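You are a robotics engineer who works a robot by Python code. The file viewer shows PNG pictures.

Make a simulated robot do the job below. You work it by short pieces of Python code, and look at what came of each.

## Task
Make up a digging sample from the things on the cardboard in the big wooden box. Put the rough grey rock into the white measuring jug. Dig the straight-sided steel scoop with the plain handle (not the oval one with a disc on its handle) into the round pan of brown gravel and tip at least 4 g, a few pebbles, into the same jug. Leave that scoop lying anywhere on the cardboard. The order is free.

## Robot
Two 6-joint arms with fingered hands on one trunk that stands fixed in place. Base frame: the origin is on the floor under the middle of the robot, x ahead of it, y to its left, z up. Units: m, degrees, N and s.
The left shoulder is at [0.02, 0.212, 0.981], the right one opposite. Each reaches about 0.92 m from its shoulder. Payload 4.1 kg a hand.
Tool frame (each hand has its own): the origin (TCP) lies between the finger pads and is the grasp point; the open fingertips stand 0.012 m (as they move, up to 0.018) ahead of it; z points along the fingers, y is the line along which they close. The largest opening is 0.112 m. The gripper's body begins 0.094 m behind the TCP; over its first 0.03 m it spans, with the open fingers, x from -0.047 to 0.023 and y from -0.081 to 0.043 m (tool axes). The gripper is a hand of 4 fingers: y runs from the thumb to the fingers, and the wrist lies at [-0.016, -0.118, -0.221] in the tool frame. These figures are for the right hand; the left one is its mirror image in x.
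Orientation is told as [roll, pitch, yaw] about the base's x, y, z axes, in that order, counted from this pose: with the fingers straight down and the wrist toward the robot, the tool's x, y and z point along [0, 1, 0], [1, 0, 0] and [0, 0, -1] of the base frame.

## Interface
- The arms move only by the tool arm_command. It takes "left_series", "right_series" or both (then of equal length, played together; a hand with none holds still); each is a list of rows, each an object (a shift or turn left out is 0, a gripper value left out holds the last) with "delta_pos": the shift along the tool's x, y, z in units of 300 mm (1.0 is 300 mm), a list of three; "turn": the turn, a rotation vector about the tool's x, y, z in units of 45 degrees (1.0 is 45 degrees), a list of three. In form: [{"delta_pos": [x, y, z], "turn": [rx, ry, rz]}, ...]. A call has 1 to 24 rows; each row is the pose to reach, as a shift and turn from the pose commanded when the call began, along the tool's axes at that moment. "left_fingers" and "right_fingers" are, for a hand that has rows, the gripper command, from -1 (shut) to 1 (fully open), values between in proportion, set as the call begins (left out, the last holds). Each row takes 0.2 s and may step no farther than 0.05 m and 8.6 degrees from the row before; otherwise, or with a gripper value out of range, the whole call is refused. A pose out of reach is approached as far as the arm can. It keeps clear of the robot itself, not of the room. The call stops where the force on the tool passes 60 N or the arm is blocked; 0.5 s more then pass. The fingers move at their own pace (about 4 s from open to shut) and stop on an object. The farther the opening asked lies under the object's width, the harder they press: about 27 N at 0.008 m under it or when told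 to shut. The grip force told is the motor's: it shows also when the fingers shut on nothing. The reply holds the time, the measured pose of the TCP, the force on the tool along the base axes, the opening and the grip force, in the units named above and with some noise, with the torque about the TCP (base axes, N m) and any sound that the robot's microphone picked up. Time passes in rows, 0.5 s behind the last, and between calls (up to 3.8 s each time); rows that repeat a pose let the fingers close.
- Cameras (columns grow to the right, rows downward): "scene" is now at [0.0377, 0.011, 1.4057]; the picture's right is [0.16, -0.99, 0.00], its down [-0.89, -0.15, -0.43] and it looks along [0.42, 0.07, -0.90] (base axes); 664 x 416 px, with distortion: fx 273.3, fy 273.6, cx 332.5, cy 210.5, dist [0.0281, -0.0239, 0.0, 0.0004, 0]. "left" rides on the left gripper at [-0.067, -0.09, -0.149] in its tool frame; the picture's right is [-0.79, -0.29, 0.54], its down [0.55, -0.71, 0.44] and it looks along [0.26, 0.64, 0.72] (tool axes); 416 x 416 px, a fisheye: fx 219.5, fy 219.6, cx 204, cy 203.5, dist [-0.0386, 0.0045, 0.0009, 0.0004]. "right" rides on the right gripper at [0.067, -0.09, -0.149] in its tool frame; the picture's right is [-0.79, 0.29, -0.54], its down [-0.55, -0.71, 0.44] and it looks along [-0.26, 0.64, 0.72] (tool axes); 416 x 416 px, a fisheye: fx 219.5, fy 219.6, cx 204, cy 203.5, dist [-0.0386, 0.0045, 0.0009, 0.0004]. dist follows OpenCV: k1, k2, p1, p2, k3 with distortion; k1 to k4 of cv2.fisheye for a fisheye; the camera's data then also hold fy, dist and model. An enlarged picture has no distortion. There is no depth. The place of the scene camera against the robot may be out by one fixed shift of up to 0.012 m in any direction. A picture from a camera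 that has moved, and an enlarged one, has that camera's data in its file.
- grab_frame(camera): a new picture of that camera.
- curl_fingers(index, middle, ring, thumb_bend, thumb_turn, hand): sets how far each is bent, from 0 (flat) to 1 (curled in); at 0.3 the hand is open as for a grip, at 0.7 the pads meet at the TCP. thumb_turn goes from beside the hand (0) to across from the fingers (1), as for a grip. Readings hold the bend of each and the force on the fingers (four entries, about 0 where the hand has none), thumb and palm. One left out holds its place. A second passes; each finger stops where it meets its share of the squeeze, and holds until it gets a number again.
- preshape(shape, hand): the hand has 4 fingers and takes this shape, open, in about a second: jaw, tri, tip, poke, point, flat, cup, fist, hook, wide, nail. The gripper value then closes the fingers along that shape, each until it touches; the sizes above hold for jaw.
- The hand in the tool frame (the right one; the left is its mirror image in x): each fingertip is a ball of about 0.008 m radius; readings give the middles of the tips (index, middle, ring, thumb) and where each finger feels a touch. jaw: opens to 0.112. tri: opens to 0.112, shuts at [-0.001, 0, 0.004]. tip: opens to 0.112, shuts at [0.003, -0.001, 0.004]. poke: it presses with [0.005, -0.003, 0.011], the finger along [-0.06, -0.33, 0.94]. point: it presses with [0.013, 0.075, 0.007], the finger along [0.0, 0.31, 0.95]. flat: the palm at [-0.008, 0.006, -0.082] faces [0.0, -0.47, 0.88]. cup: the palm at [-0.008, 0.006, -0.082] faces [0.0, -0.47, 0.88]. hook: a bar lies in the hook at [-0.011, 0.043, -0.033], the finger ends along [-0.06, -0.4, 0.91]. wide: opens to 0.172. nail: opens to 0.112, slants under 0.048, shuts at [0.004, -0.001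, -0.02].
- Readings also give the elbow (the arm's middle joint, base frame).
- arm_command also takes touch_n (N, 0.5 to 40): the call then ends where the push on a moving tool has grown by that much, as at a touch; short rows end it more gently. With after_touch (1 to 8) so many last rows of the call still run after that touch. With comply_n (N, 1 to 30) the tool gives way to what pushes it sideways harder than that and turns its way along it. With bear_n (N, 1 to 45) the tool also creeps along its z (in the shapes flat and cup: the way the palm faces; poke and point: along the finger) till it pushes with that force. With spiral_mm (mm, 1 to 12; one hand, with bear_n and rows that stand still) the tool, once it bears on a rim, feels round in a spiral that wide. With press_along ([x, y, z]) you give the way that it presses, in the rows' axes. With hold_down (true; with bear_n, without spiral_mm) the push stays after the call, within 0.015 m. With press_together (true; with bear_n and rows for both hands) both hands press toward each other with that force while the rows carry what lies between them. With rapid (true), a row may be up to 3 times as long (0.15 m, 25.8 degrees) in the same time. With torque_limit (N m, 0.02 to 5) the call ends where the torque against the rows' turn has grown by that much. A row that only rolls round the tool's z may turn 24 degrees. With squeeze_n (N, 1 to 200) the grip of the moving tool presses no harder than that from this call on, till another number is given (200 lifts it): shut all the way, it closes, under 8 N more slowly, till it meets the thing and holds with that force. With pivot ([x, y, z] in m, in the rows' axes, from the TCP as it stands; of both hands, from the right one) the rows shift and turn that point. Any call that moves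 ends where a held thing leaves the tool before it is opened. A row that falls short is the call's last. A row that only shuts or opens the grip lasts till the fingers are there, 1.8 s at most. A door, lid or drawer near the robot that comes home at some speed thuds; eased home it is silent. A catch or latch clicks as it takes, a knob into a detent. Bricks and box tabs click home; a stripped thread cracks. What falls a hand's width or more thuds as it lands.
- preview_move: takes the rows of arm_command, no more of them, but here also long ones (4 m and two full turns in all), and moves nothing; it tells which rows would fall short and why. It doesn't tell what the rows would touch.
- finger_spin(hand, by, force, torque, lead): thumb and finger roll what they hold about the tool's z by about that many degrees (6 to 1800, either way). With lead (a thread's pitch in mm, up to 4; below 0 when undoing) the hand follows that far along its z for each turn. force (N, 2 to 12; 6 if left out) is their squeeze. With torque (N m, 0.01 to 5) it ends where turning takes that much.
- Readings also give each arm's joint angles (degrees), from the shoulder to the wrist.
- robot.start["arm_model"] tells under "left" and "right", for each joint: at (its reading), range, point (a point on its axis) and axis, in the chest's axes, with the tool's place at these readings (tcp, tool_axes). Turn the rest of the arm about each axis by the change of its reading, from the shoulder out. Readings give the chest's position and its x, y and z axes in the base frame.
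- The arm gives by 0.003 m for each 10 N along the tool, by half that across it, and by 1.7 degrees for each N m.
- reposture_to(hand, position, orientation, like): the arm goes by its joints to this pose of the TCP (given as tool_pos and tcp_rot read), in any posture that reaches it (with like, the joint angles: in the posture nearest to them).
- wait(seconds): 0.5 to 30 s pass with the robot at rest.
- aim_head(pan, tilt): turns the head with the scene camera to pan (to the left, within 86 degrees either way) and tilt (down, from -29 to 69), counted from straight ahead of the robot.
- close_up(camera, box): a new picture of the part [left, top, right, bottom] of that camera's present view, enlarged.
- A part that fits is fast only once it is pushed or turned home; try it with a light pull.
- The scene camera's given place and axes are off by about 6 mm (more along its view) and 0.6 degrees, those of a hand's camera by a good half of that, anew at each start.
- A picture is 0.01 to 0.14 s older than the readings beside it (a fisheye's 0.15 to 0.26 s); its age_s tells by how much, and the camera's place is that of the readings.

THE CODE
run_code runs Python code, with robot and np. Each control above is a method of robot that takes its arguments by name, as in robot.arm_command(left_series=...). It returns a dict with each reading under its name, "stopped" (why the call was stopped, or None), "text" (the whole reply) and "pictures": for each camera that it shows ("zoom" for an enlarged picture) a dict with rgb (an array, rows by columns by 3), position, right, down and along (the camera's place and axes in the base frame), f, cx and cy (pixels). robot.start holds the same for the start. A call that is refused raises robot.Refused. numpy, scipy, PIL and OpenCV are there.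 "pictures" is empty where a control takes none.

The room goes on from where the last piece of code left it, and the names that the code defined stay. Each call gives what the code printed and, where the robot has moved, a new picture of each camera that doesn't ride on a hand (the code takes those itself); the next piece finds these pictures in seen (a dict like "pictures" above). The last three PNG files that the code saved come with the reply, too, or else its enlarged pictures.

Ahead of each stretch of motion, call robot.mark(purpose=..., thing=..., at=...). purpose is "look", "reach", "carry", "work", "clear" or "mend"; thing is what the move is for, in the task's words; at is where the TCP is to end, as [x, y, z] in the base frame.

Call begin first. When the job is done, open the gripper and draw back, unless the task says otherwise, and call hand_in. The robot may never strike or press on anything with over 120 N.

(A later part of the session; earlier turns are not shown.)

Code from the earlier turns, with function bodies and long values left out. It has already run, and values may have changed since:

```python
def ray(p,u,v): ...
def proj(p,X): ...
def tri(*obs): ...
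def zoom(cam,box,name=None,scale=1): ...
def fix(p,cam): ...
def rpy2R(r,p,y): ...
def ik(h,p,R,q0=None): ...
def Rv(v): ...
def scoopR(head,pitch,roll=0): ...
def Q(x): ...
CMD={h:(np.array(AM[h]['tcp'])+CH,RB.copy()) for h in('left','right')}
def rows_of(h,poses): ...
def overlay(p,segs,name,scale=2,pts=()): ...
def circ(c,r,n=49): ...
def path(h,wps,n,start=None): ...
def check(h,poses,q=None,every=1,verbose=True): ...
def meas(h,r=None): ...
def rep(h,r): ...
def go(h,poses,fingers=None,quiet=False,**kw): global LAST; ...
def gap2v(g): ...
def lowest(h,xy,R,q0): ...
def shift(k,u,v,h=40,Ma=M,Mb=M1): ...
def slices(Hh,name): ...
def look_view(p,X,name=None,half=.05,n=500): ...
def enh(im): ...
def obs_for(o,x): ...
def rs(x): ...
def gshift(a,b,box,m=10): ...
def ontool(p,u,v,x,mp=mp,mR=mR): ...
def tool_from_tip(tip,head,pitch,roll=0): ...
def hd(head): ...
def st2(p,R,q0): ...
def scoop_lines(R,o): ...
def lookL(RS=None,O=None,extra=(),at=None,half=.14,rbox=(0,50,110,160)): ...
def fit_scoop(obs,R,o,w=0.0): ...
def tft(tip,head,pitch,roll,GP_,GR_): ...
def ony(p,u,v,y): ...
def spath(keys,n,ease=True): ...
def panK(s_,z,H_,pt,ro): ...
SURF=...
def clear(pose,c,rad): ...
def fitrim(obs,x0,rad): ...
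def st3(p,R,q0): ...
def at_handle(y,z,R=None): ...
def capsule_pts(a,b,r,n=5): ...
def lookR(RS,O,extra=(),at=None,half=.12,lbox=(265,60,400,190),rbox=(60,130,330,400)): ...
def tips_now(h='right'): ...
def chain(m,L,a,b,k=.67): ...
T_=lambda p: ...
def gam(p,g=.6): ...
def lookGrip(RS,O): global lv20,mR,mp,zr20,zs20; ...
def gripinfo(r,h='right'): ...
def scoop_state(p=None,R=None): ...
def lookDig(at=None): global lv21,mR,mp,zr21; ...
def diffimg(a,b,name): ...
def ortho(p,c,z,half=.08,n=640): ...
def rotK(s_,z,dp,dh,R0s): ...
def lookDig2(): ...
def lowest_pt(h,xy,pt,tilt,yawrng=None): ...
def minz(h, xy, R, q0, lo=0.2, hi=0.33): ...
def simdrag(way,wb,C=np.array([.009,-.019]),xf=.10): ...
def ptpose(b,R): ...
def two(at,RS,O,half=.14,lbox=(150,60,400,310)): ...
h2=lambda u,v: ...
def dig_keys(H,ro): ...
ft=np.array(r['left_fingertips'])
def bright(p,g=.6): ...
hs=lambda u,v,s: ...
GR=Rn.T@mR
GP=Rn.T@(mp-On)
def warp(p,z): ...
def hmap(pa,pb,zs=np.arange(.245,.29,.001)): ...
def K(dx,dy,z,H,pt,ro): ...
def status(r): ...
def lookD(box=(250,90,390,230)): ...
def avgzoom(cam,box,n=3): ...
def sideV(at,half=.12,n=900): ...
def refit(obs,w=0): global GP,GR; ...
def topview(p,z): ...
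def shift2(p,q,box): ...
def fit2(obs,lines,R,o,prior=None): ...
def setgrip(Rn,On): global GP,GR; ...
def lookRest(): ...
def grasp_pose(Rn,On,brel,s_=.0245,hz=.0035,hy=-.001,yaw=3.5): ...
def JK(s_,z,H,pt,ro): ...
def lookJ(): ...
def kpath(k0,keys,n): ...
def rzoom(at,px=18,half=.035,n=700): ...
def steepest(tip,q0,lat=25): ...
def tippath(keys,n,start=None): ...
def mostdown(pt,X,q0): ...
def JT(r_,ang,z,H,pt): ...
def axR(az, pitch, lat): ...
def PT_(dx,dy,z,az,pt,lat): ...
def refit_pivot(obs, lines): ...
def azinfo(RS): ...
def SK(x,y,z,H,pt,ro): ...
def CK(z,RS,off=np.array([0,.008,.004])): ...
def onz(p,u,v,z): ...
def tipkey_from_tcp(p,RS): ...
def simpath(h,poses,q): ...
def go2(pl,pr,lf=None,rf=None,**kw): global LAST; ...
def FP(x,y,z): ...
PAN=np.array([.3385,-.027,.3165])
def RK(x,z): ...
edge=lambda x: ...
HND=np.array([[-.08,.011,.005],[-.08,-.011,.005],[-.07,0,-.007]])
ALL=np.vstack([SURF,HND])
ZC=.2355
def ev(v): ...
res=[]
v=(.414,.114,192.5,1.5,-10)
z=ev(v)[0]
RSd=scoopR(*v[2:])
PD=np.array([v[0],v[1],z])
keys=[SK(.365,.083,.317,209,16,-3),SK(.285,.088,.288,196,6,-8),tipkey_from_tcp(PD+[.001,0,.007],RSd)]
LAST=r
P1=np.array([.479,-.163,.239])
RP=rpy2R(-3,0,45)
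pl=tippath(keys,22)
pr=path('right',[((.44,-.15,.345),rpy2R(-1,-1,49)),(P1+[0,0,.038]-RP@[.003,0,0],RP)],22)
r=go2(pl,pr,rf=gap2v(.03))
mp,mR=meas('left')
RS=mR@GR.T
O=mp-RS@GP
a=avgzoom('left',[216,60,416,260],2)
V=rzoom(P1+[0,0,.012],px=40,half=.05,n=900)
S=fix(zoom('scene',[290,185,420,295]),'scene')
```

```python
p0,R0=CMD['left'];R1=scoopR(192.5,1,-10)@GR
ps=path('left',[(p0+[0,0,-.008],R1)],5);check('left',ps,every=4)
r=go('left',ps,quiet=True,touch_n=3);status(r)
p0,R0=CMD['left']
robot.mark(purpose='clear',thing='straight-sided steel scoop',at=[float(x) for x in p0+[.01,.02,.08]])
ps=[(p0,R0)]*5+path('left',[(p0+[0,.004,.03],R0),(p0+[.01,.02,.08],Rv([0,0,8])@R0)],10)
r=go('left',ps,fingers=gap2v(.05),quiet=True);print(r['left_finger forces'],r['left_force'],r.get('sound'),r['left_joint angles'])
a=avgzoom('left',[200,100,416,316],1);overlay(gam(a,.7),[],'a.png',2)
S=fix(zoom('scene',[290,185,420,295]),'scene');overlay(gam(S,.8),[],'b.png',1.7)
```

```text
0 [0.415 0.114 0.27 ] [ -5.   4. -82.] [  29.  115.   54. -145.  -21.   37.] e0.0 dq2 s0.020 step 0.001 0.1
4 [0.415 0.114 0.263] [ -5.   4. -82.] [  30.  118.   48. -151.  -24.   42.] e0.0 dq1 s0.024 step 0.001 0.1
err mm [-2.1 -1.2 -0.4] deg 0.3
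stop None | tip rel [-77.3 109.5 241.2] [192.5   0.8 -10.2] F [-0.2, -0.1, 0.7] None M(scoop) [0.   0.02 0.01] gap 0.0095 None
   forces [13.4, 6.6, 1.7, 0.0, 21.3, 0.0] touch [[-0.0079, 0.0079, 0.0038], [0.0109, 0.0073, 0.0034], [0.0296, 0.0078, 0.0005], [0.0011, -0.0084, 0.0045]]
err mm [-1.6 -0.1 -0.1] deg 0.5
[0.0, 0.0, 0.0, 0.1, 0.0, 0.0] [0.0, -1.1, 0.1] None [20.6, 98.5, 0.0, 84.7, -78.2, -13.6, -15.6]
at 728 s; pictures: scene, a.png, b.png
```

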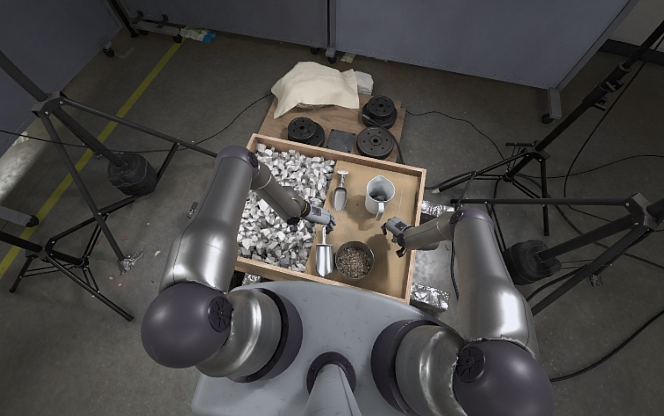

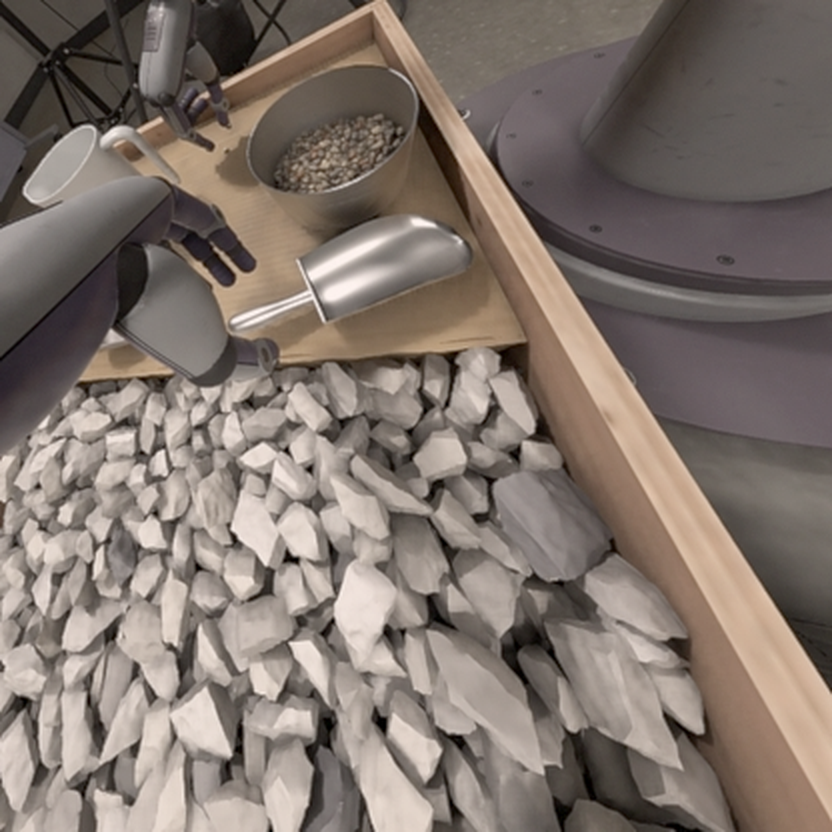

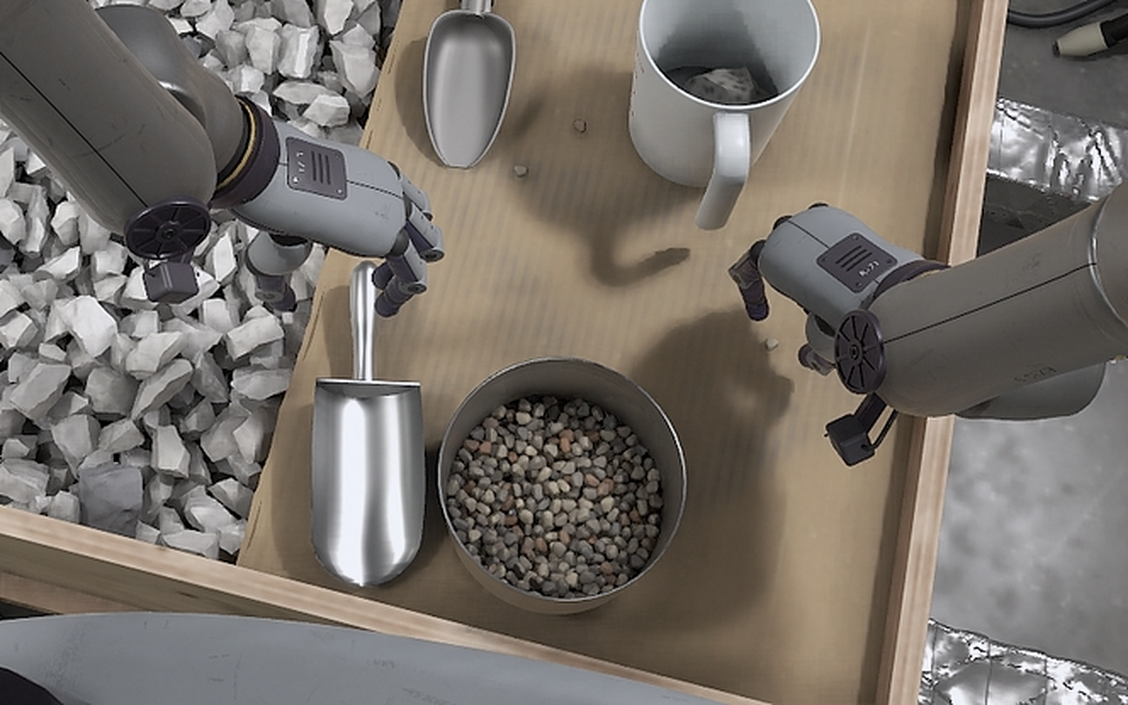

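```python
X,e=tri((V,434,520),(S,*hs(771,344,1.7)));print(X,e,onz(V,434,520,.239))
P1=onz(V,434,520,.239);PIN=np.array([.0035,-.001,.0045])
tgt=np.array([*P1[:2],.2435])-RP@PIN+[.0015,.0003,0]
robot.mark(purpose='mend',thing='spilled pebble, back into the pan',at=[float(x) for x in tgt])
ps=path('right',[(tgt+[0,0,.012],RP),(tgt-[0,0,.005],RP)],9);check('right',ps,every=8)
r=go('right',ps,fingers=gap2v(.022),touch_n=2.5)
V=rzoom(P1+[0,0,.005],px=30,half=.035,n=900);overlay(gam(V,.7),[],'c.png',1,pts=[P1])
Sc=fix(robot.grab_frame(camera='scene')['pictures']['scene'],'scene');u,v=proj(Sc,P1)[0];s=avgzoom('scene',[u-18,v-18,u+18,v+12],2);overlay(gam(s,.8),[],'b.png',1.5)
```

```text
[ 0.4817 -0.1608  0.2319] [0.1, 0.1] [ 0.4772 -0.1613  0.239 ]
0 [ 0.481 -0.165  0.276] [-3.  0. 45.] [ 22. 111.  66. -38. -25. -34.] e0.0 dq1 s-0.051 step 0.001 0.0
8 [ 0.482 -0.163  0.243] [-3. -0. 45.] [ 24. 118.  54. -48. -22. -25.] e0.0 dq0 s-0.037 step 0.001 0.0
stopped stopped in row 8 (right hand): the force on the tool changed by as much as was asked; the commanded pose now lies on the row's line, as far along as the tool got t 730.5
  right_tool_pos [0.4805, -0.1627, 0.251]
  right_tcp_rot [-2.8, 0.1, 45.0]
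  right_force [0.7, 0.3, 0.7]
  right_wrist_torque [-0.01, 0.01, -0.02]
  right_finger_gap 0.0218
  right_gripper_force 0.1
  right_shape tip
  right_bend [0.63, 0.91, 0.93, 0.63, 1.0]
  right_finger forces [0.3, 0.0, 0.1, 0.0, 1.3, 0.1]
  right_fingertips [[0.0077, 0.0177, 0.0034], [-0.0108, -0.0158, -0.035], [-0.0265, -0.0205, -0.045], [-0.0001, -0.0194, 0.0029]]
  right_touch [None, None, None, [0.004, -0.0242, 0.0139]]
  right_joint angles [23.0, 115.6, 0.0, 57.6, -44.8, -22.4, -28.1]
  right joints allow a turn about the tool's z of [30.0, -10.0]
  stopped in row 8 (right hand) the force on the tool changed by as much as was asked; the commanded pose now lies on the row's line, as far along as the tool got
err mm [-1.2 -0.1  7.8] deg 0.2
at 731 s; pictures: scene, c.png, b.png
```

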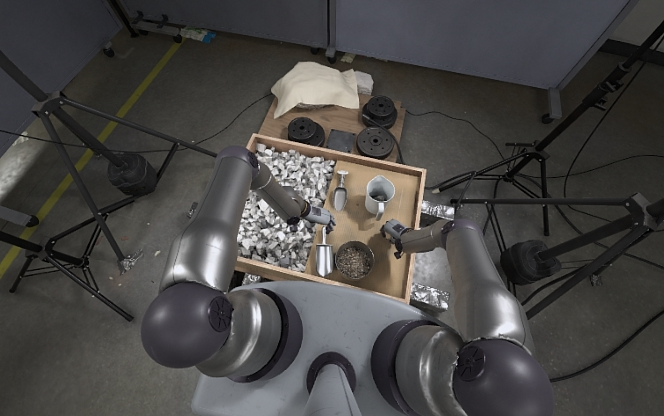

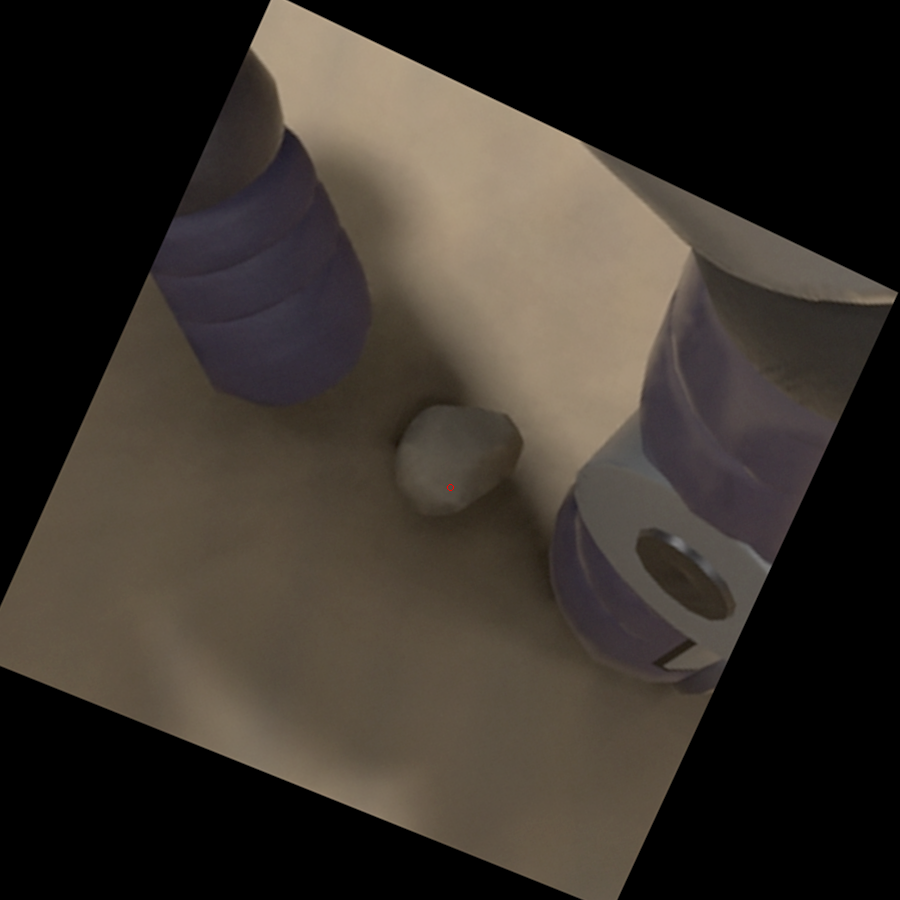

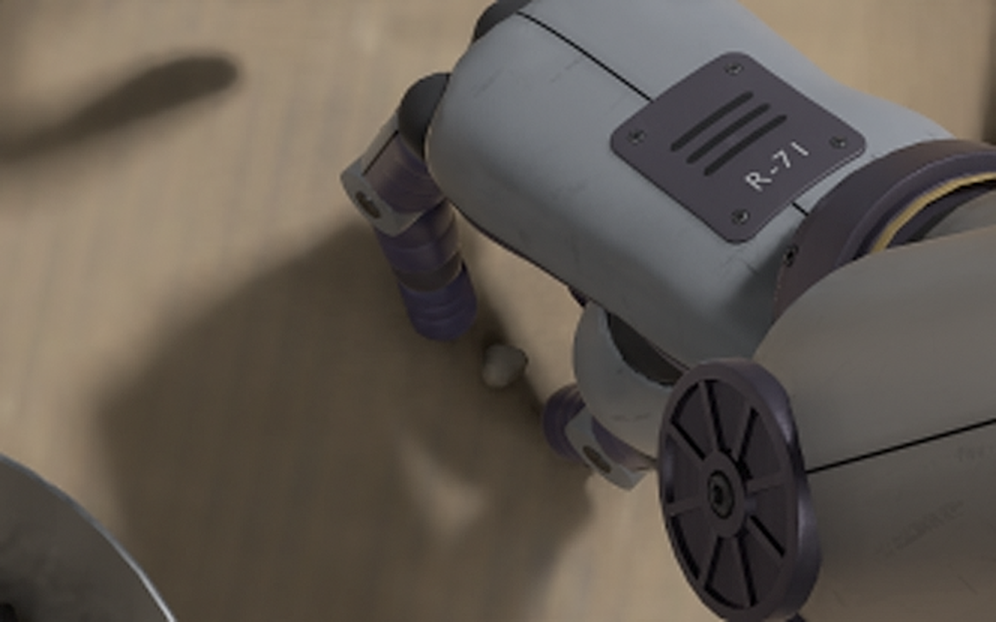

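```python
for P in((.44,-.19),(.43,-.195),(.42,-.2),(.44,-.23),(.45,-.225),(.43,-.17)):
    out=[]
    for yaw in(0,15,30,45):
        R=rpy2R(0,0,yaw);off=R@np.array([.004,-.001,-.02]);zm=minz('right',np.array(P)-off[:2],R,np.array([0,110,0,70,-20,-30,-40.]),lo=.16,hi=.3)
        out.append((yaw,round(float(zm),3)))
    print(P,out)
mp,mR=meas('right');X,e=tri((V,458,458),(s,*hs(504,366,1.5)));print(X,e,mR.T@(X-mp),mR.T@(onz(V,458,458,.2405)-mp))
print(onz(S,*hs(915,420,1.7),.277),onz(S,*hs(885,680,1.7),.277))
```

```text
(0.44, -0.19) [(0, 0.244), (15, 0.235), (30, 0.229), (45, 0.228)]
(0.43, -0.195) [(0, 0.242), (15, 0.232), (30, 0.226), (45, 0.225)]
(0.42, -0.2) [(0, 0.24), (15, 0.229), (30, 0.222), (45, 0.221)]
(0.44, -0.23) [(0, 0.233), (15, 0.226), (30, 0.221), (45, 0.225)]
(0.45, -0.225) [(0, 0.235), (15, 0.229), (30, 0.226), (45, 0.228)]
(0.43, -0.17) [(0, 0.251), (15, 0.24), (30, 0.232), (45, 0.229)]
[ 0.4787 -0.1611  0.2401] [0.8, 0.8] [ 0.0029 -0.0001  0.0108] [ 0.0022 -0.0004  0.0104]
[ 0.4287 -0.2528  0.277 ] [ 0.2577 -0.2445  0.277 ]
at 731 s; pictures: none, as the robot has not moved
```

```python
p0,R0=CMD['right'];p0=p0+[.001,0,.0008]
r=go('right',[(p0,R0)]*6,fingers=-1,squeeze_n=2.5)
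V=rzoom(P1+[0,0,.005],px=30,half=.035,n=900);overlay(gam(V,.7),[],'c.png',1)
```

```text
stopped None t 736.9
  right_tool_pos [0.4831, -0.1635, 0.2523]
  right_tcp_rot [-2.8, 0.0, 45.0]
  right_force [-0.8, -0.4, 2.3]
  right_mean force [0.1, 0.22, 0.36]
  right_wrist_torque [-0.01, 0.03, -0.02]
  right_finger_gap 0.0
  right_gripper_force 2.5
  right_shape tip
  right_bend [0.71, 0.9, 0.93, 0.7, 1.0]
  right_finger forces [0.0, 0.0, 0.1, 0.0, 0.0, 0.0]
  right_fingertips [[0.0061, 0.0023, 0.0033], [-0.0116, -0.0136, -0.034], [-0.0265, -0.0205, -0.045], [0.0012, -0.0078, 0.005]]
  right_joint angles [23.0, 115.4, 0.0, 57.9, -44.9, -22.4, -28.0]
  right joints allow a turn about the tool's z of [30.0, -10.0]
err mm [ 1.6 -0.8  0.5] deg 0.1
at 737 s; pictures: scene, c.png
```

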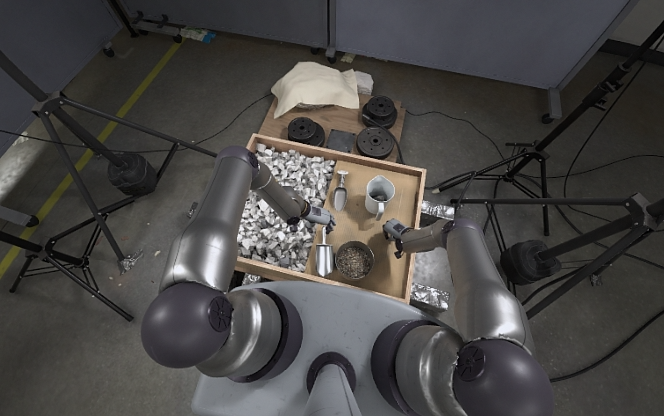

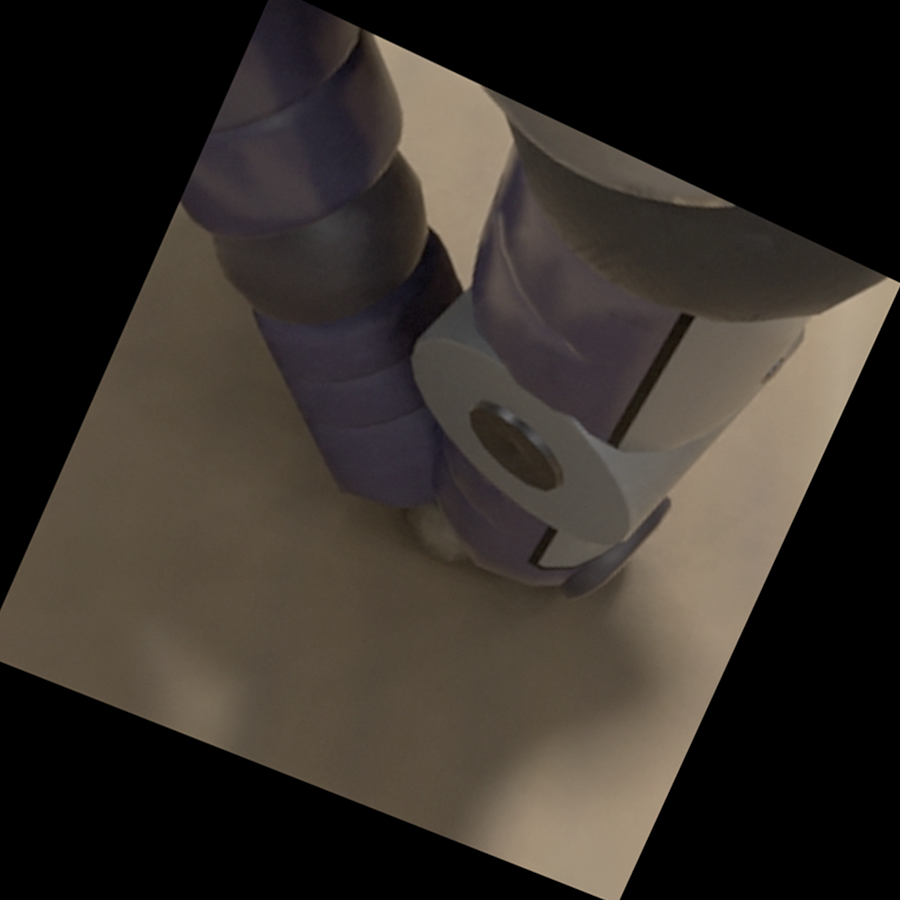

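```python
V=rzoom(P1+[0,0,.003],px=18,half=.02,n=900);overlay(gam(V,.55),[],'c.png',1,pts=[X])
s=avgzoom('scene',[u-18,v-18,u+18,v+12],3);overlay(gam(s,.6),[],'b.png',1.5,pts=[X])
L=fix(robot.grab_frame(camera='left')['pictures']['left'],'left');ul,vl=proj(L,X)[0];a=look_view(avgzoom('left',[ul-15,vl-15,ul+15,vl+15],3),X,half=.03,n=800);overlay(gam(a,.6),[],'a.png',1,pts=[X])
```

```text
at 742 s; pictures: c.png, b.png, a.png
```

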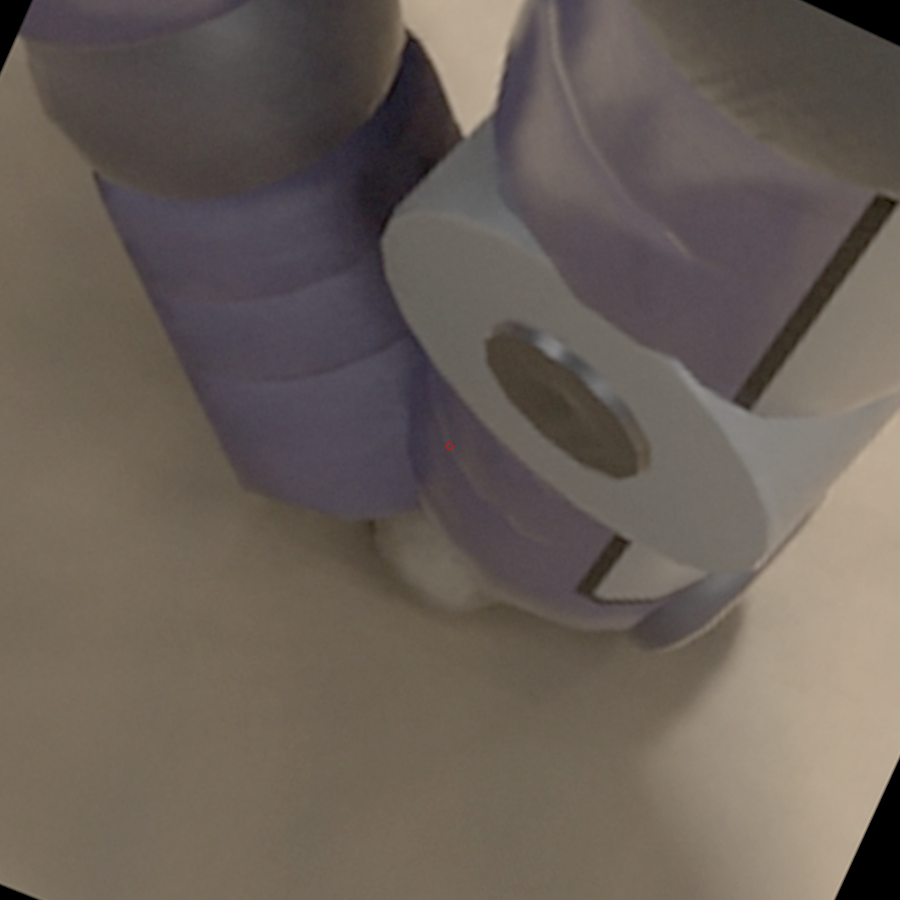

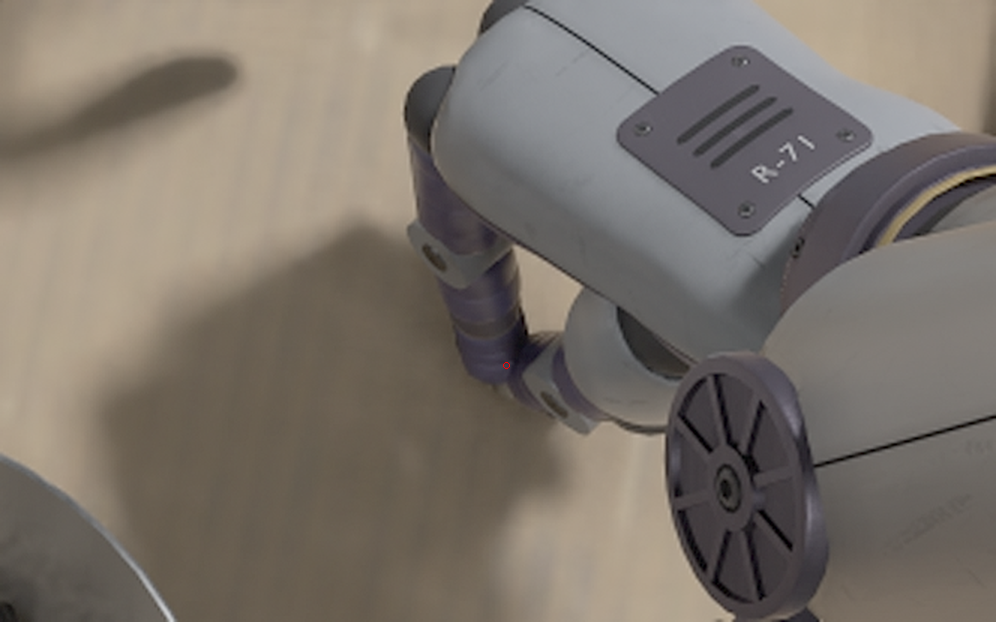

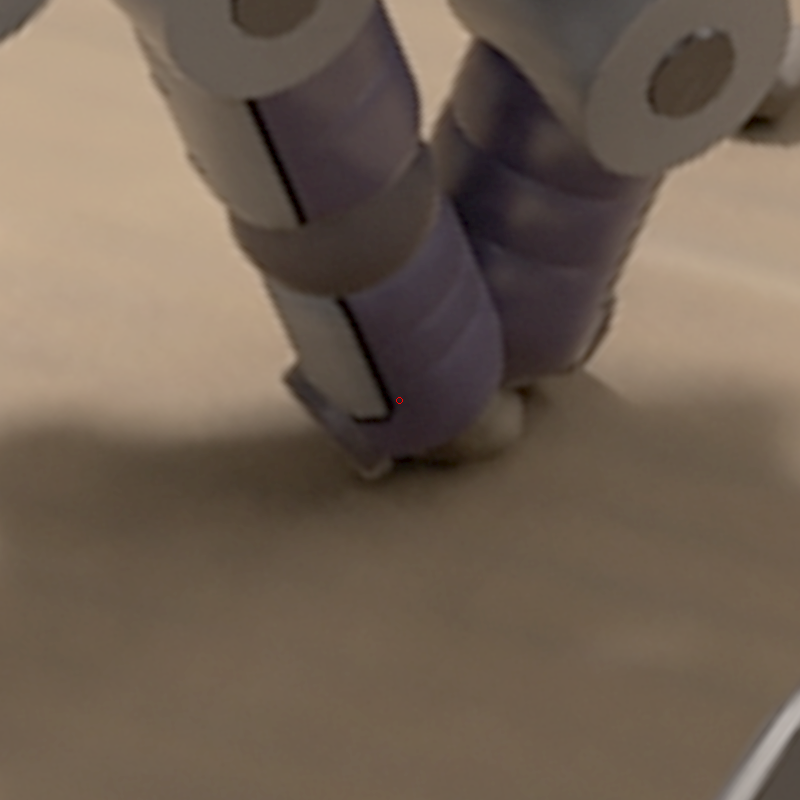

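```python
p0,R0=CMD['right'];RN=rpy2R(0,0,36)
pe=np.array([.413,-.197,.2515])
ps=path('right',[(pe,RN)],14)
r=go('right',ps,quiet=True);print(r['right_force'],r['right_finger forces'],r['right_tool_pos'],r.get('sound'))
V=rzoom(pe+[0,0,-.008],px=30,half=.035,n=900);overlay(gam(V,.6),[],'c.png',1)
S=fix(zoom('scene',[350,215,420,285]),'scene');overlay(gam(S,.7),[],'b.png',1.7)
```

```text
err mm [ 0.1 -0.2 -0.4] deg 0.6
[0.5, -0.8, 1.4] [0.0, 0.0, 0.0, 0.1, 0.0, 0.0] [0.4131, -0.1972, 0.2511] None
at 750 s; pictures: scene, c.png, b.png
```

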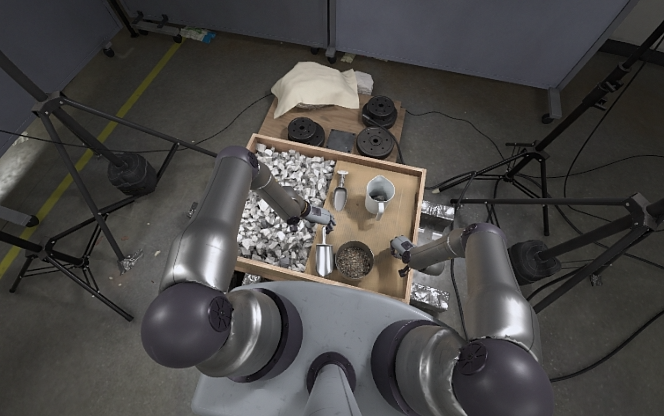

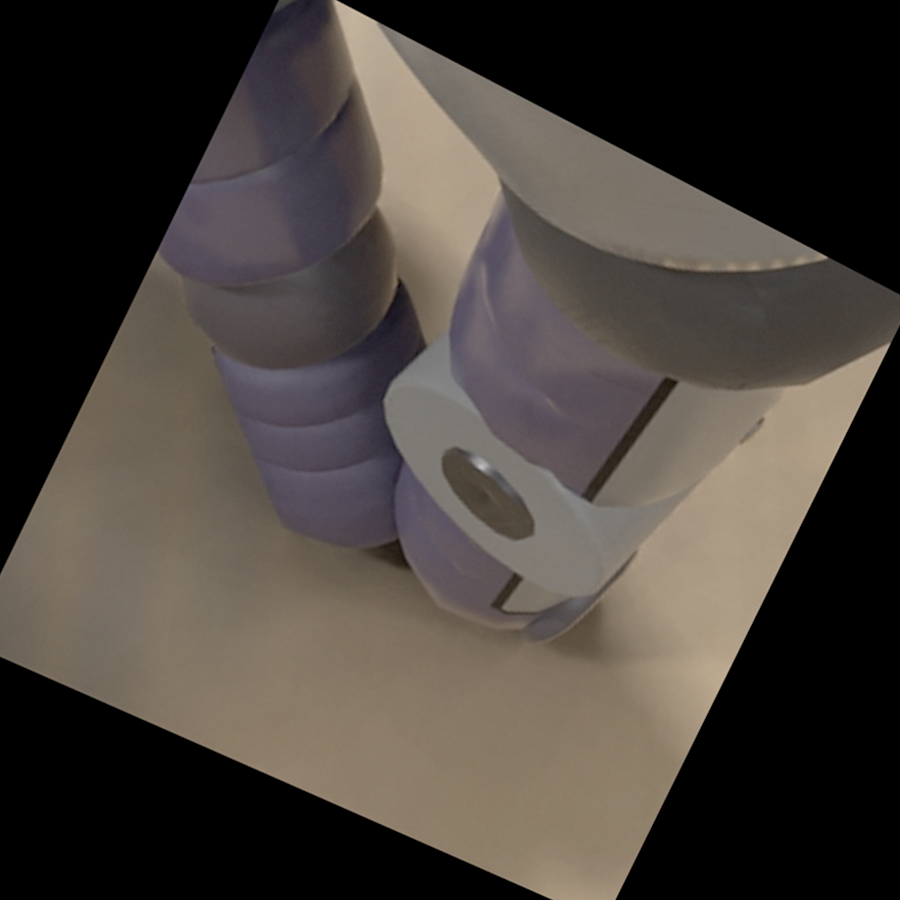

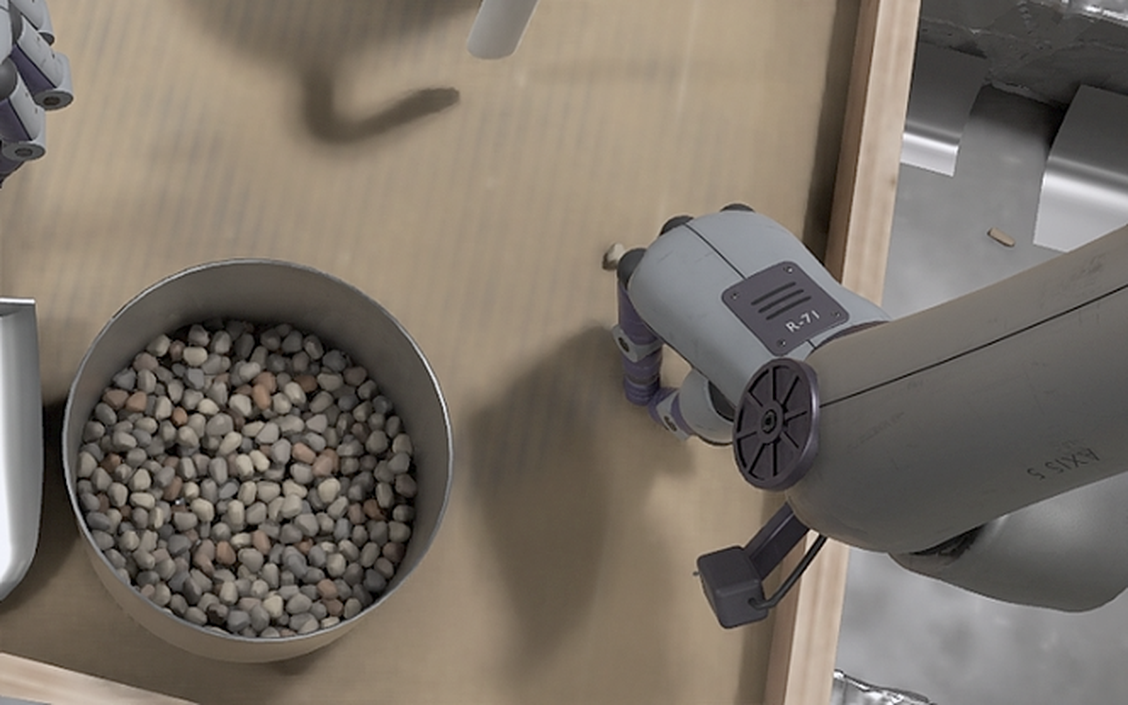

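```python
print([j['range'] for j in robot.start['arm_model']['right']['joints']] if 'joints' in robot.start['arm_model']['right'] else robot.start['arm_model']['right'])
P1=onz(S,*hs(615,254,1.7),.2405);print(P1)
L=fix(robot.grab_frame(camera='left')['pictures']['left'],'left');C=np.array([.47,-.19,.24]);ul,vl=proj(L,C)[0];a=look_view(avgzoom('left',[ul-25,vl-25,ul+25,vl+25],2),C,half=.05,n=800);overlay(gam(a,.6),[],'a.png',1,pts=[P1,[.4706,-.2158,.2405]])
for P in(P1[:2],(.4706,-.2158)):
    out=[]
    for yaw in range(40,121,10):
      for ro in(-40,-32,-24,-16,-8):
        for pt in(0,8,16):
            R=Rv([0,0,yaw])@Rv([0,pt,0])@rpy2R(ro,0,0);off=R@np.array([.004,-.001,-.02]);zm=minz('right',np.array(P)-off[:2],R,np.array([20,110,0,60,-45,-25,-30.]),lo=.2,hi=.28)
            out.append((round(float(zm+off[2]),4),ro,pt,yaw))
    print(P,sorted(out)[:12],[o for o in sorted(out) if o[2]==0][:6])
```

```text
{'at': [2.74, 55.91, 0.0, 128.95, 19.91, -45.92, -28.73], 'range': [[-129.0, 129.0], [-84.0, 118.0], [0.0, 0.0], [2.0, 147.0], [-164.0, 164.0], [-115.0, 115.0], [-172.0, 172.0]], 'point': [[0.02, -0.1566, -0.1514], [0.02, -0.2119, 0.0], [0.1124, -0.2375, 0.0573], [0.3482, -0.2879, 0.1624], [0.3768, -0.2574, 0.0749], [0.3366, -0.2463, -0.1217], [0.3787, -0.2463, -0.1776]], 'axis': [[0.0, 0.3429, -0.9394], [0.0478, 0.9383, 0.3425], [0.0, 0.0, 0.0], [0.0478, 0.9383, 0.3425], [-0.0846, 0.3455, -0.9346], [0.3839, 0.8769, 0.2894], [0.6018, 0.0002, -0.7987]], 'slides': [False, False, False, False, False, False, False], 'tcp': [0.4548, -0.2298, -0.343], 'tool_axes': [[-0.0001, 1.0, 0.0001], [1.0, 0.0001, -0.0001], [-0.0001, 0.0001, -1.0]]}
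[ 0.4734 -0.1729  0.2405]
[ 0.4734 -0.1729] [(0.255, -24, 16, 90), (0.255, -24, 16, 100), (0.2552, -32, 16, 100), (0.2566, -24, 8, 80), (0.2568, -16, 8, 70), (0.257, -32, 16, 90), (0.2571, -16, 16, 90), (0.2575, -16, 8, 80), (0.2577, -32, 16, 110), (0.2579, -24, 8, 90), (0.2581, -24, 16, 80), (0.2581, -16, 8, 60)] [(0.2599, -8, 0, 50), (0.26, -16, 0, 60), (0.2611, -8, 0, 40), (0.2611, -8, 0, 60), (0.2612, -16, 0, 70), (0.2623, -24, 0, 70)]
(0.4706, -0.2158) [(0.2463, -24, 16, 90), (0.2475, -24, 16, 80), (0.2477, -32, 16, 90), (0.2483, -32, 16, 100), (0.2483, -16, 16, 80), (0.2487, -16, 8, 60), (0.2487, -16, 8, 70), (0.2491, -24, 8, 70), (0.2491, -24, 8, 80), (0.25, -24, 16, 100), (0.2502, -32, 16, 80), (0.2505, -8, 8, 50)] [(0.2524, -8, 0, 40), (0.2524, -8, 0, 50), (0.2525, -16, 0, 50), (0.2525, -16, 0, 60), (0.2548, -24, 0, 60), (0.2548, -24, 0, 70)]
at 754 s; pictures: a.png
```

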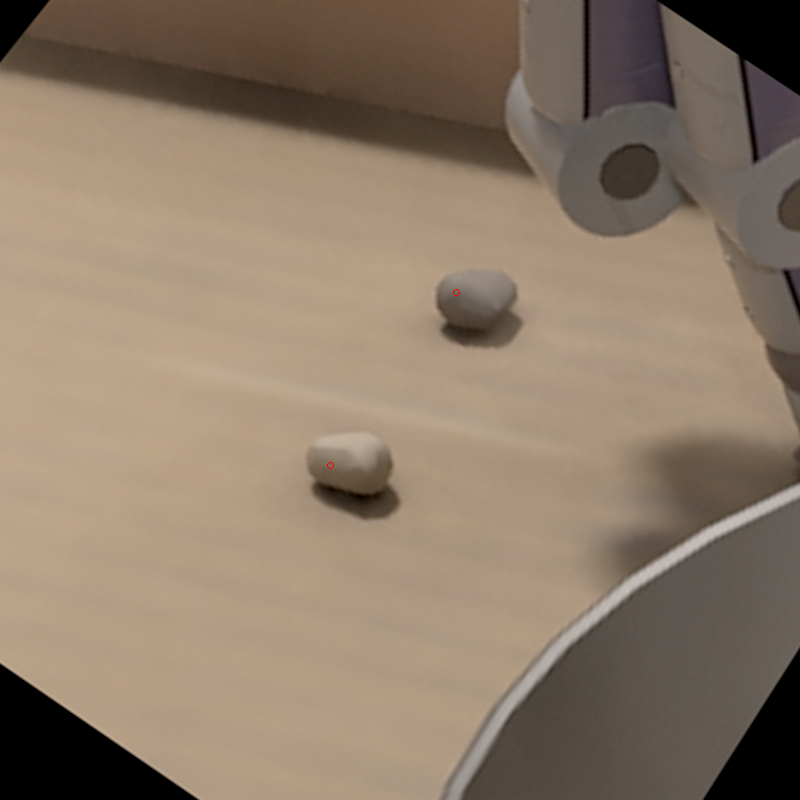

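```python
P1,e=tri((a,350,463),(S,*hs(615,254,1.7)));print(P1,e,onz(a,477,298,P1[2]))
P4=np.array([.4695,-.2165,.2415]);RN=rpy2R(-16,7,62);NP=np.array([.004,-.001,-.02])
def NK(P,dz,R=None):
    R=RN if R is None else R;return (P+[0,0,dz]-R@NP,R)
robot.mark(purpose='mend',thing='spilled pebble, back into the pan',at=[float(x) for x in NK(P4,.005)[0]])
ps=path('right',[(CMD['right'][0]+[.015,-.004,.035],rpy2R(-5,2,44)),NK(P4,.078)],8);check('right',ps,every=7)
r=go('right',ps,quiet=True)
r=robot.preshape(shape='nail',hand='right');LAST=r
ps=[CMD['right']]*4+path('right',[NK(P4,.03)],12)
r=go('right',ps,fingers=gap2v(.022))
V=rzoom(P4+[0,0,.012],px=40,half=.045,n=900);overlay(gam(V,.6),[],'c.png',1,pts=[P4])
L=fix(robot.grab_frame(camera='left')['pictures']['left'],'left');C=P4+[0,0,.015];ul,vl=proj(L,C)[0];a=look_view(avgzoom('left',[ul-25,vl-25,ul+25,vl+25],2),C,half=.05,n=900);overlay(gam(a,.6),[],'a.png',1,pts=[P4])
```

```text
[ 0.4718 -0.1727  0.2418] [1.0, 1.0] [ 0.467  -0.2133  0.2418]
0 [ 0.415 -0.197  0.257] [-1.  0. 37.] [ 29. 110.  74. -32. -33. -40.] e0.0 dq1 s-0.069 step 0.006 1.2
7 [ 0.477 -0.222  0.301] [-16.   7.  62.] [ 23. 103.  75. -30. -24. -66.] e0.0 dq1 s-0.058 step 0.004 1.6
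err mm [ 0.5 -0.7 -1.7] deg 0.2
stopped None t 762.3
  right_tool_pos [0.4792, -0.2214, 0.2541]
  right_tcp_rot [-16.1, 6.9, 62.0]
  right_force [0.4, 1.0, 2.0]
  right_wrist_torque [-0.06, 0.04, -0.02]
  right_finger_gap 0.0227
  right_gripper_force 0.1
  right_shape nail
  right_bend [0.73, 0.91, 0.94, 0.5, 1.0]
  right_finger forces [0.1, 0.0, 0.1, 0.1, 1.1, 0.0]
  right_fingertips [[0.0084, 0.018, -0.0199], [-0.0108, -0.016, -0.0354], [-0.0275, -0.0215, -0.0451], [-0.0004, -0.0198, -0.0213]]
  right_touch [None, None, None, [-0.0023, -0.0498, -0.0148]]
  right_joint angles [25.7, 112.0, 0.0, 61.3, -39.3, -20.2, -58.5]
  right joints allow a turn about the tool's z of [40.0, -10.0]
err mm [2.  0.6 0.7] deg 0.1
at 763 s; pictures: scene, c.png, a.png
```

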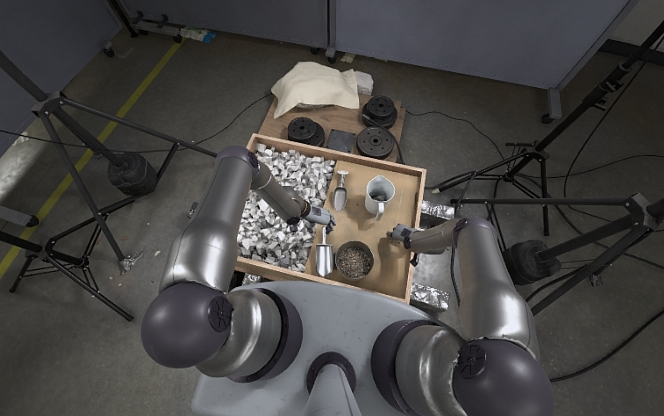

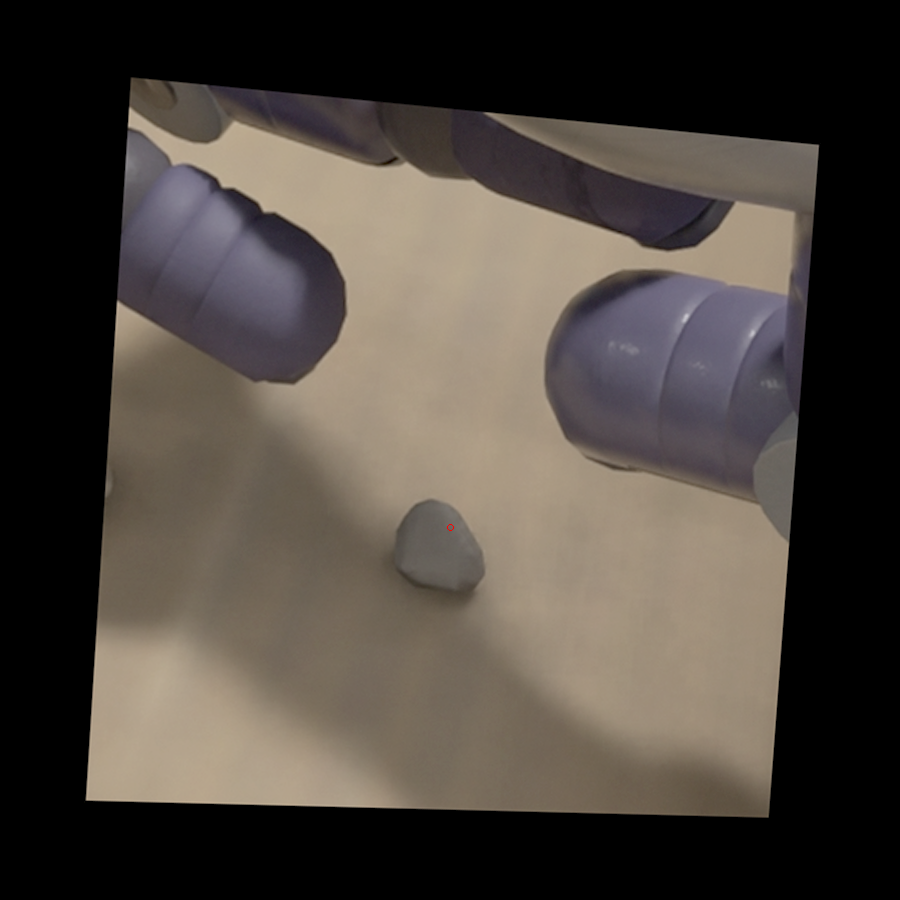

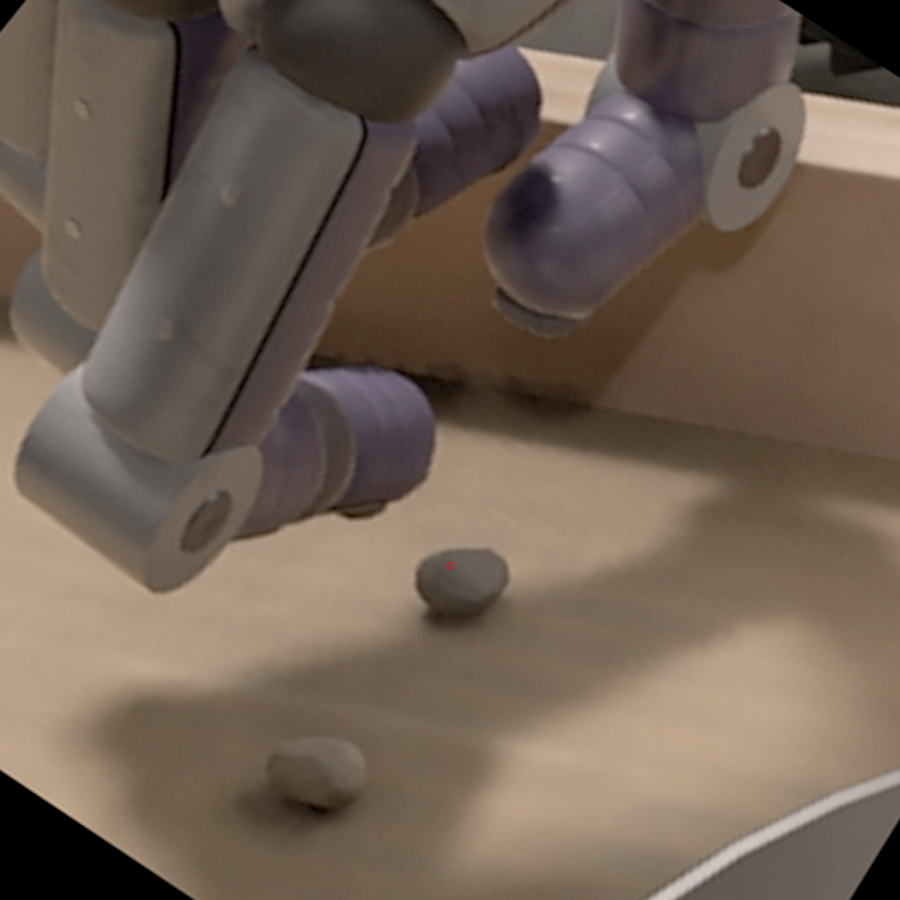

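```python
mp,mR=meas('right');print('touch',mp+mR@np.array([-.0023,-.0498,-.0148]))
P4,e=tri((a,461,581),(V,438,548));print(P4,e)
def on_tool_x(p,u,v,x):
    o,d=ray(p,u,v);o=mR.T@(o-mp);d=mR.T@d;return np.round((o+d*(x-o[0])/d[0])*1000,1)
print('idx hub',on_tool_x(a,205,520,.022),'thumb hub',on_tool_x(a,757,157,.011))
print('idx ball',on_tool_x(a,368,435,.0084),'thumb ball',on_tool_x(a,555,240,-.0004),'thumb nail',on_tool_x(a,515,318,0),on_tool_x(a,515,318,-.002))
print('wall top inner',onz(a,540,122,.277),onz(a,895,178,.277),'wall foot',onz(a,580,408,.237),onz(a,895,455,.237))
def lowq(P,R):
    off=R@NP;lo,hi=.2,.28;q=np.array([20,110,0,60,-45,-25,-30.]);q,e=ik('right',np.array([*(P[:2]-off[:2]),hi]),R,q)
    for i in range(8):
        m=(lo+hi)/2;q2,e=ik('right',np.array([*(P[:2]-off[:2]),m]),R,q)
        if e>.1: lo=m
        else: hi=m;q=q2
    return hi+off[2]
for yaw in(35,45,55):
    print(yaw,[(ro,pt,round(lowq(P4,rpy2R(ro,pt,yaw)),4)) for ro in(-14,-7,0) for pt in(0,6,12)])
```

```text
touch [ 0.4552 -0.2626  0.2748]
[ 0.4678 -0.2155  0.2402] [0.1, 0.1]
idx hub [ 22.   52.1 -40.4] thumb hub [ 11.  -46.1 -24.3]
idx ball [  8.4  12.4 -15.1] thumb ball [ -0.4 -26.5 -14.4] thumb nail [  0.  -21.1  -5.5] [ -2.  -23.7  -2.3]
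wall top inner [ 0.4712 -0.2588  0.277 ] [ 0.4285 -0.2563  0.277 ] wall foot [ 0.4669 -0.2631  0.237 ] [ 0.4278 -0.2629  0.237 ]
35 [(-14, 0, np.float64(0.2528)), (-14, 6, np.float64(0.2513)), (-14, 12, np.float64(0.2536)), (-7, 0, np.float64(0.2497)), (-7, 6, np.float64(0.2484)), (-7, 12, np.float64(0.2529)), (0, 0, np.float64(0.2506)), (0, 6, np.float64(0.2487)), (0, 12, np.float64(0.251))]
45 [(-14, 0, np.float64(0.2497)), (-14, 6, np.float64(0.2481)), (-14, 12, np.float64(0.2507)), (-7, 0, np.float64(0.2491)), (-7, 6, np.float64(0.2472)), (-7, 12, np.float64(0.2501)), (0, 0, np.float64(0.2541)), (0, 6, np.float64(0.2506)), (0, 12, np.float64(0.2504))]
55 [(-14, 0, np.float64(0.2488)), (-14, 6, np.float64(0.2463)), (-14, 12, np.float64(0.2479)), (-7, 0, np.float64(0.2519)), (-7, 6, np.float64(0.2478)), (-7, 12, np.float64(0.2482)), (0, 0, np.float64(0.2638)), (0, 6, np.float64(0.2597)), (0, 12, np.float64(0.2623))]
at 763 s; pictures: none, as the robot has not moved
```

```python
IB=np.array([.0078,.014,-.02]);TJ=np.array([-.002,-.042,-.023])
def IK_(ball,R): return (np.array(ball)-R@IB,R)
RA=rpy2R(-5,5,35);RB=rpy2R(-3,2,30);dd=hd(11)
b0=np.array([*(P4+dd*.0138)[:2],.2478]);b1=b0-dd*.021
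k0=IK_(b0+[0,0,.016],RA);k1=IK_(b0,RA);k2=IK_(b1,RB)
ps=path('right',[(CMD['right'][0]+[-.002,.004,.002],rpy2R(-12,6,52)),k0,k1],12);ps+=path('right',[k2],7,start=ps[-1])
check('right',ps,every=2);print([np.round((p+R@TJ)[1:]-.009,3).tolist() for p,R in ps])
r=go('right',ps[:12],fingers=gap2v(.014))
mp,mR=meas('right');ft=np.array(r['right_fingertips'])[[0,3]]@mR.T+mp;print(ft,b0)
V=rzoom(P4+[0,0,.005],px=35,half=.035,n=900);overlay(gam(V,.6),[],'c.png',1,pts=[P4,*ft])
a=look_view(avgzoom('left',[ul-25,vl-25,ul+25,vl+25],2),C,half=.05,n=900);overlay(gam(a,.6),[],'a.png',1,pts=[P4,*ft])
```

```text
0 [ 0.477 -0.222  0.254] [-14.  -1.  35.] [ 26. 112.  61. -42. -19. -58.] e0.0 dq3 s-0.039 step 0.001 2.2
2 [ 0.476 -0.219  0.255] [-13.   4.  47.] [ 27. 112.  60. -70. -10. -41.] e0.0 dq19 s-0.017 step 0.002 7.3
4 [ 0.475 -0.219  0.255] [-12.   6.  49.] [ 29. 112.  58. -92.  -9. -22.] e0.0 dq11 s-0.008 step 0.001 2.5
6 [ 0.474 -0.224  0.254] [-8.  3. 28.] [ 26. 112.  59. -49. -14. -41.] e0.0 dq19 s-0.029 step 0.003 13.0
8 [ 0.474 -0.229  0.249] [-4.  2.  8.] [ 26. 113.  57. -30. -19. -40.] e0.0 dq7 s-0.044 step 0.003 8.0
10 [ 0.474 -0.23   0.238] [-3.  2.  5.] [ 26. 116.  53. -30. -18. -37.] e0.0 dq3 s-0.041 step 0.009 0.2
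12 [ 0.473 -0.23   0.23 ] [-3.  2.  5.] [ 27. 118.  50. -33. -18. -35.] e0.0 dq0 s-0.038 step 0.001 0.3
14 [ 0.466 -0.231  0.229] [-2.  1.  3.] [ 28. 117.  53. -32. -20. -35.] e0.0 dq2 s-0.044 step 0.004 1.2
16 [ 0.457 -0.231  0.229] [-1.  0.  1.] [ 29. 116.  55. -31. -23. -35.] e0.0 dq1 s-0.049 step 0.004 1.2
18 [ 0.452 -0.232  0.229] [0. 0. 0.] [ 30. 116.  57. -31. -25. -34.] e0.0 dq0 s-0.052 step 0.001 0.3
[[-0.263, 0.273], [-0.263, 0.275], [-0.263, 0.277], [-0.262, 0.278], [-0.262, 0.278], [-0.264, 0.276], [-0.264, 0.274], [-0.263, 0.27], [-0.262, 0.267], [-0.262, 0.264], [-0.261, 0.255], [-0.261, 0.248], [-0.262, 0.247], [-0.262, 0.247], [-0.262, 0.246], [-0.262, 0.246], [-0.262, 0.245], [-0.262, 0.244], [-0.262, 0.244]]
Traceback (most recent call last):
  File "code194", line 9, in <module>
    r=go('right',ps[:12],fingers=gap2v(.014))
  File "code12", line 29, in go
    r=robot.arm_command(**a,**kw);LAST=r
Refused: row 6 steps farther than a row can; nothing moved
at 767 s; pictures: scene
```

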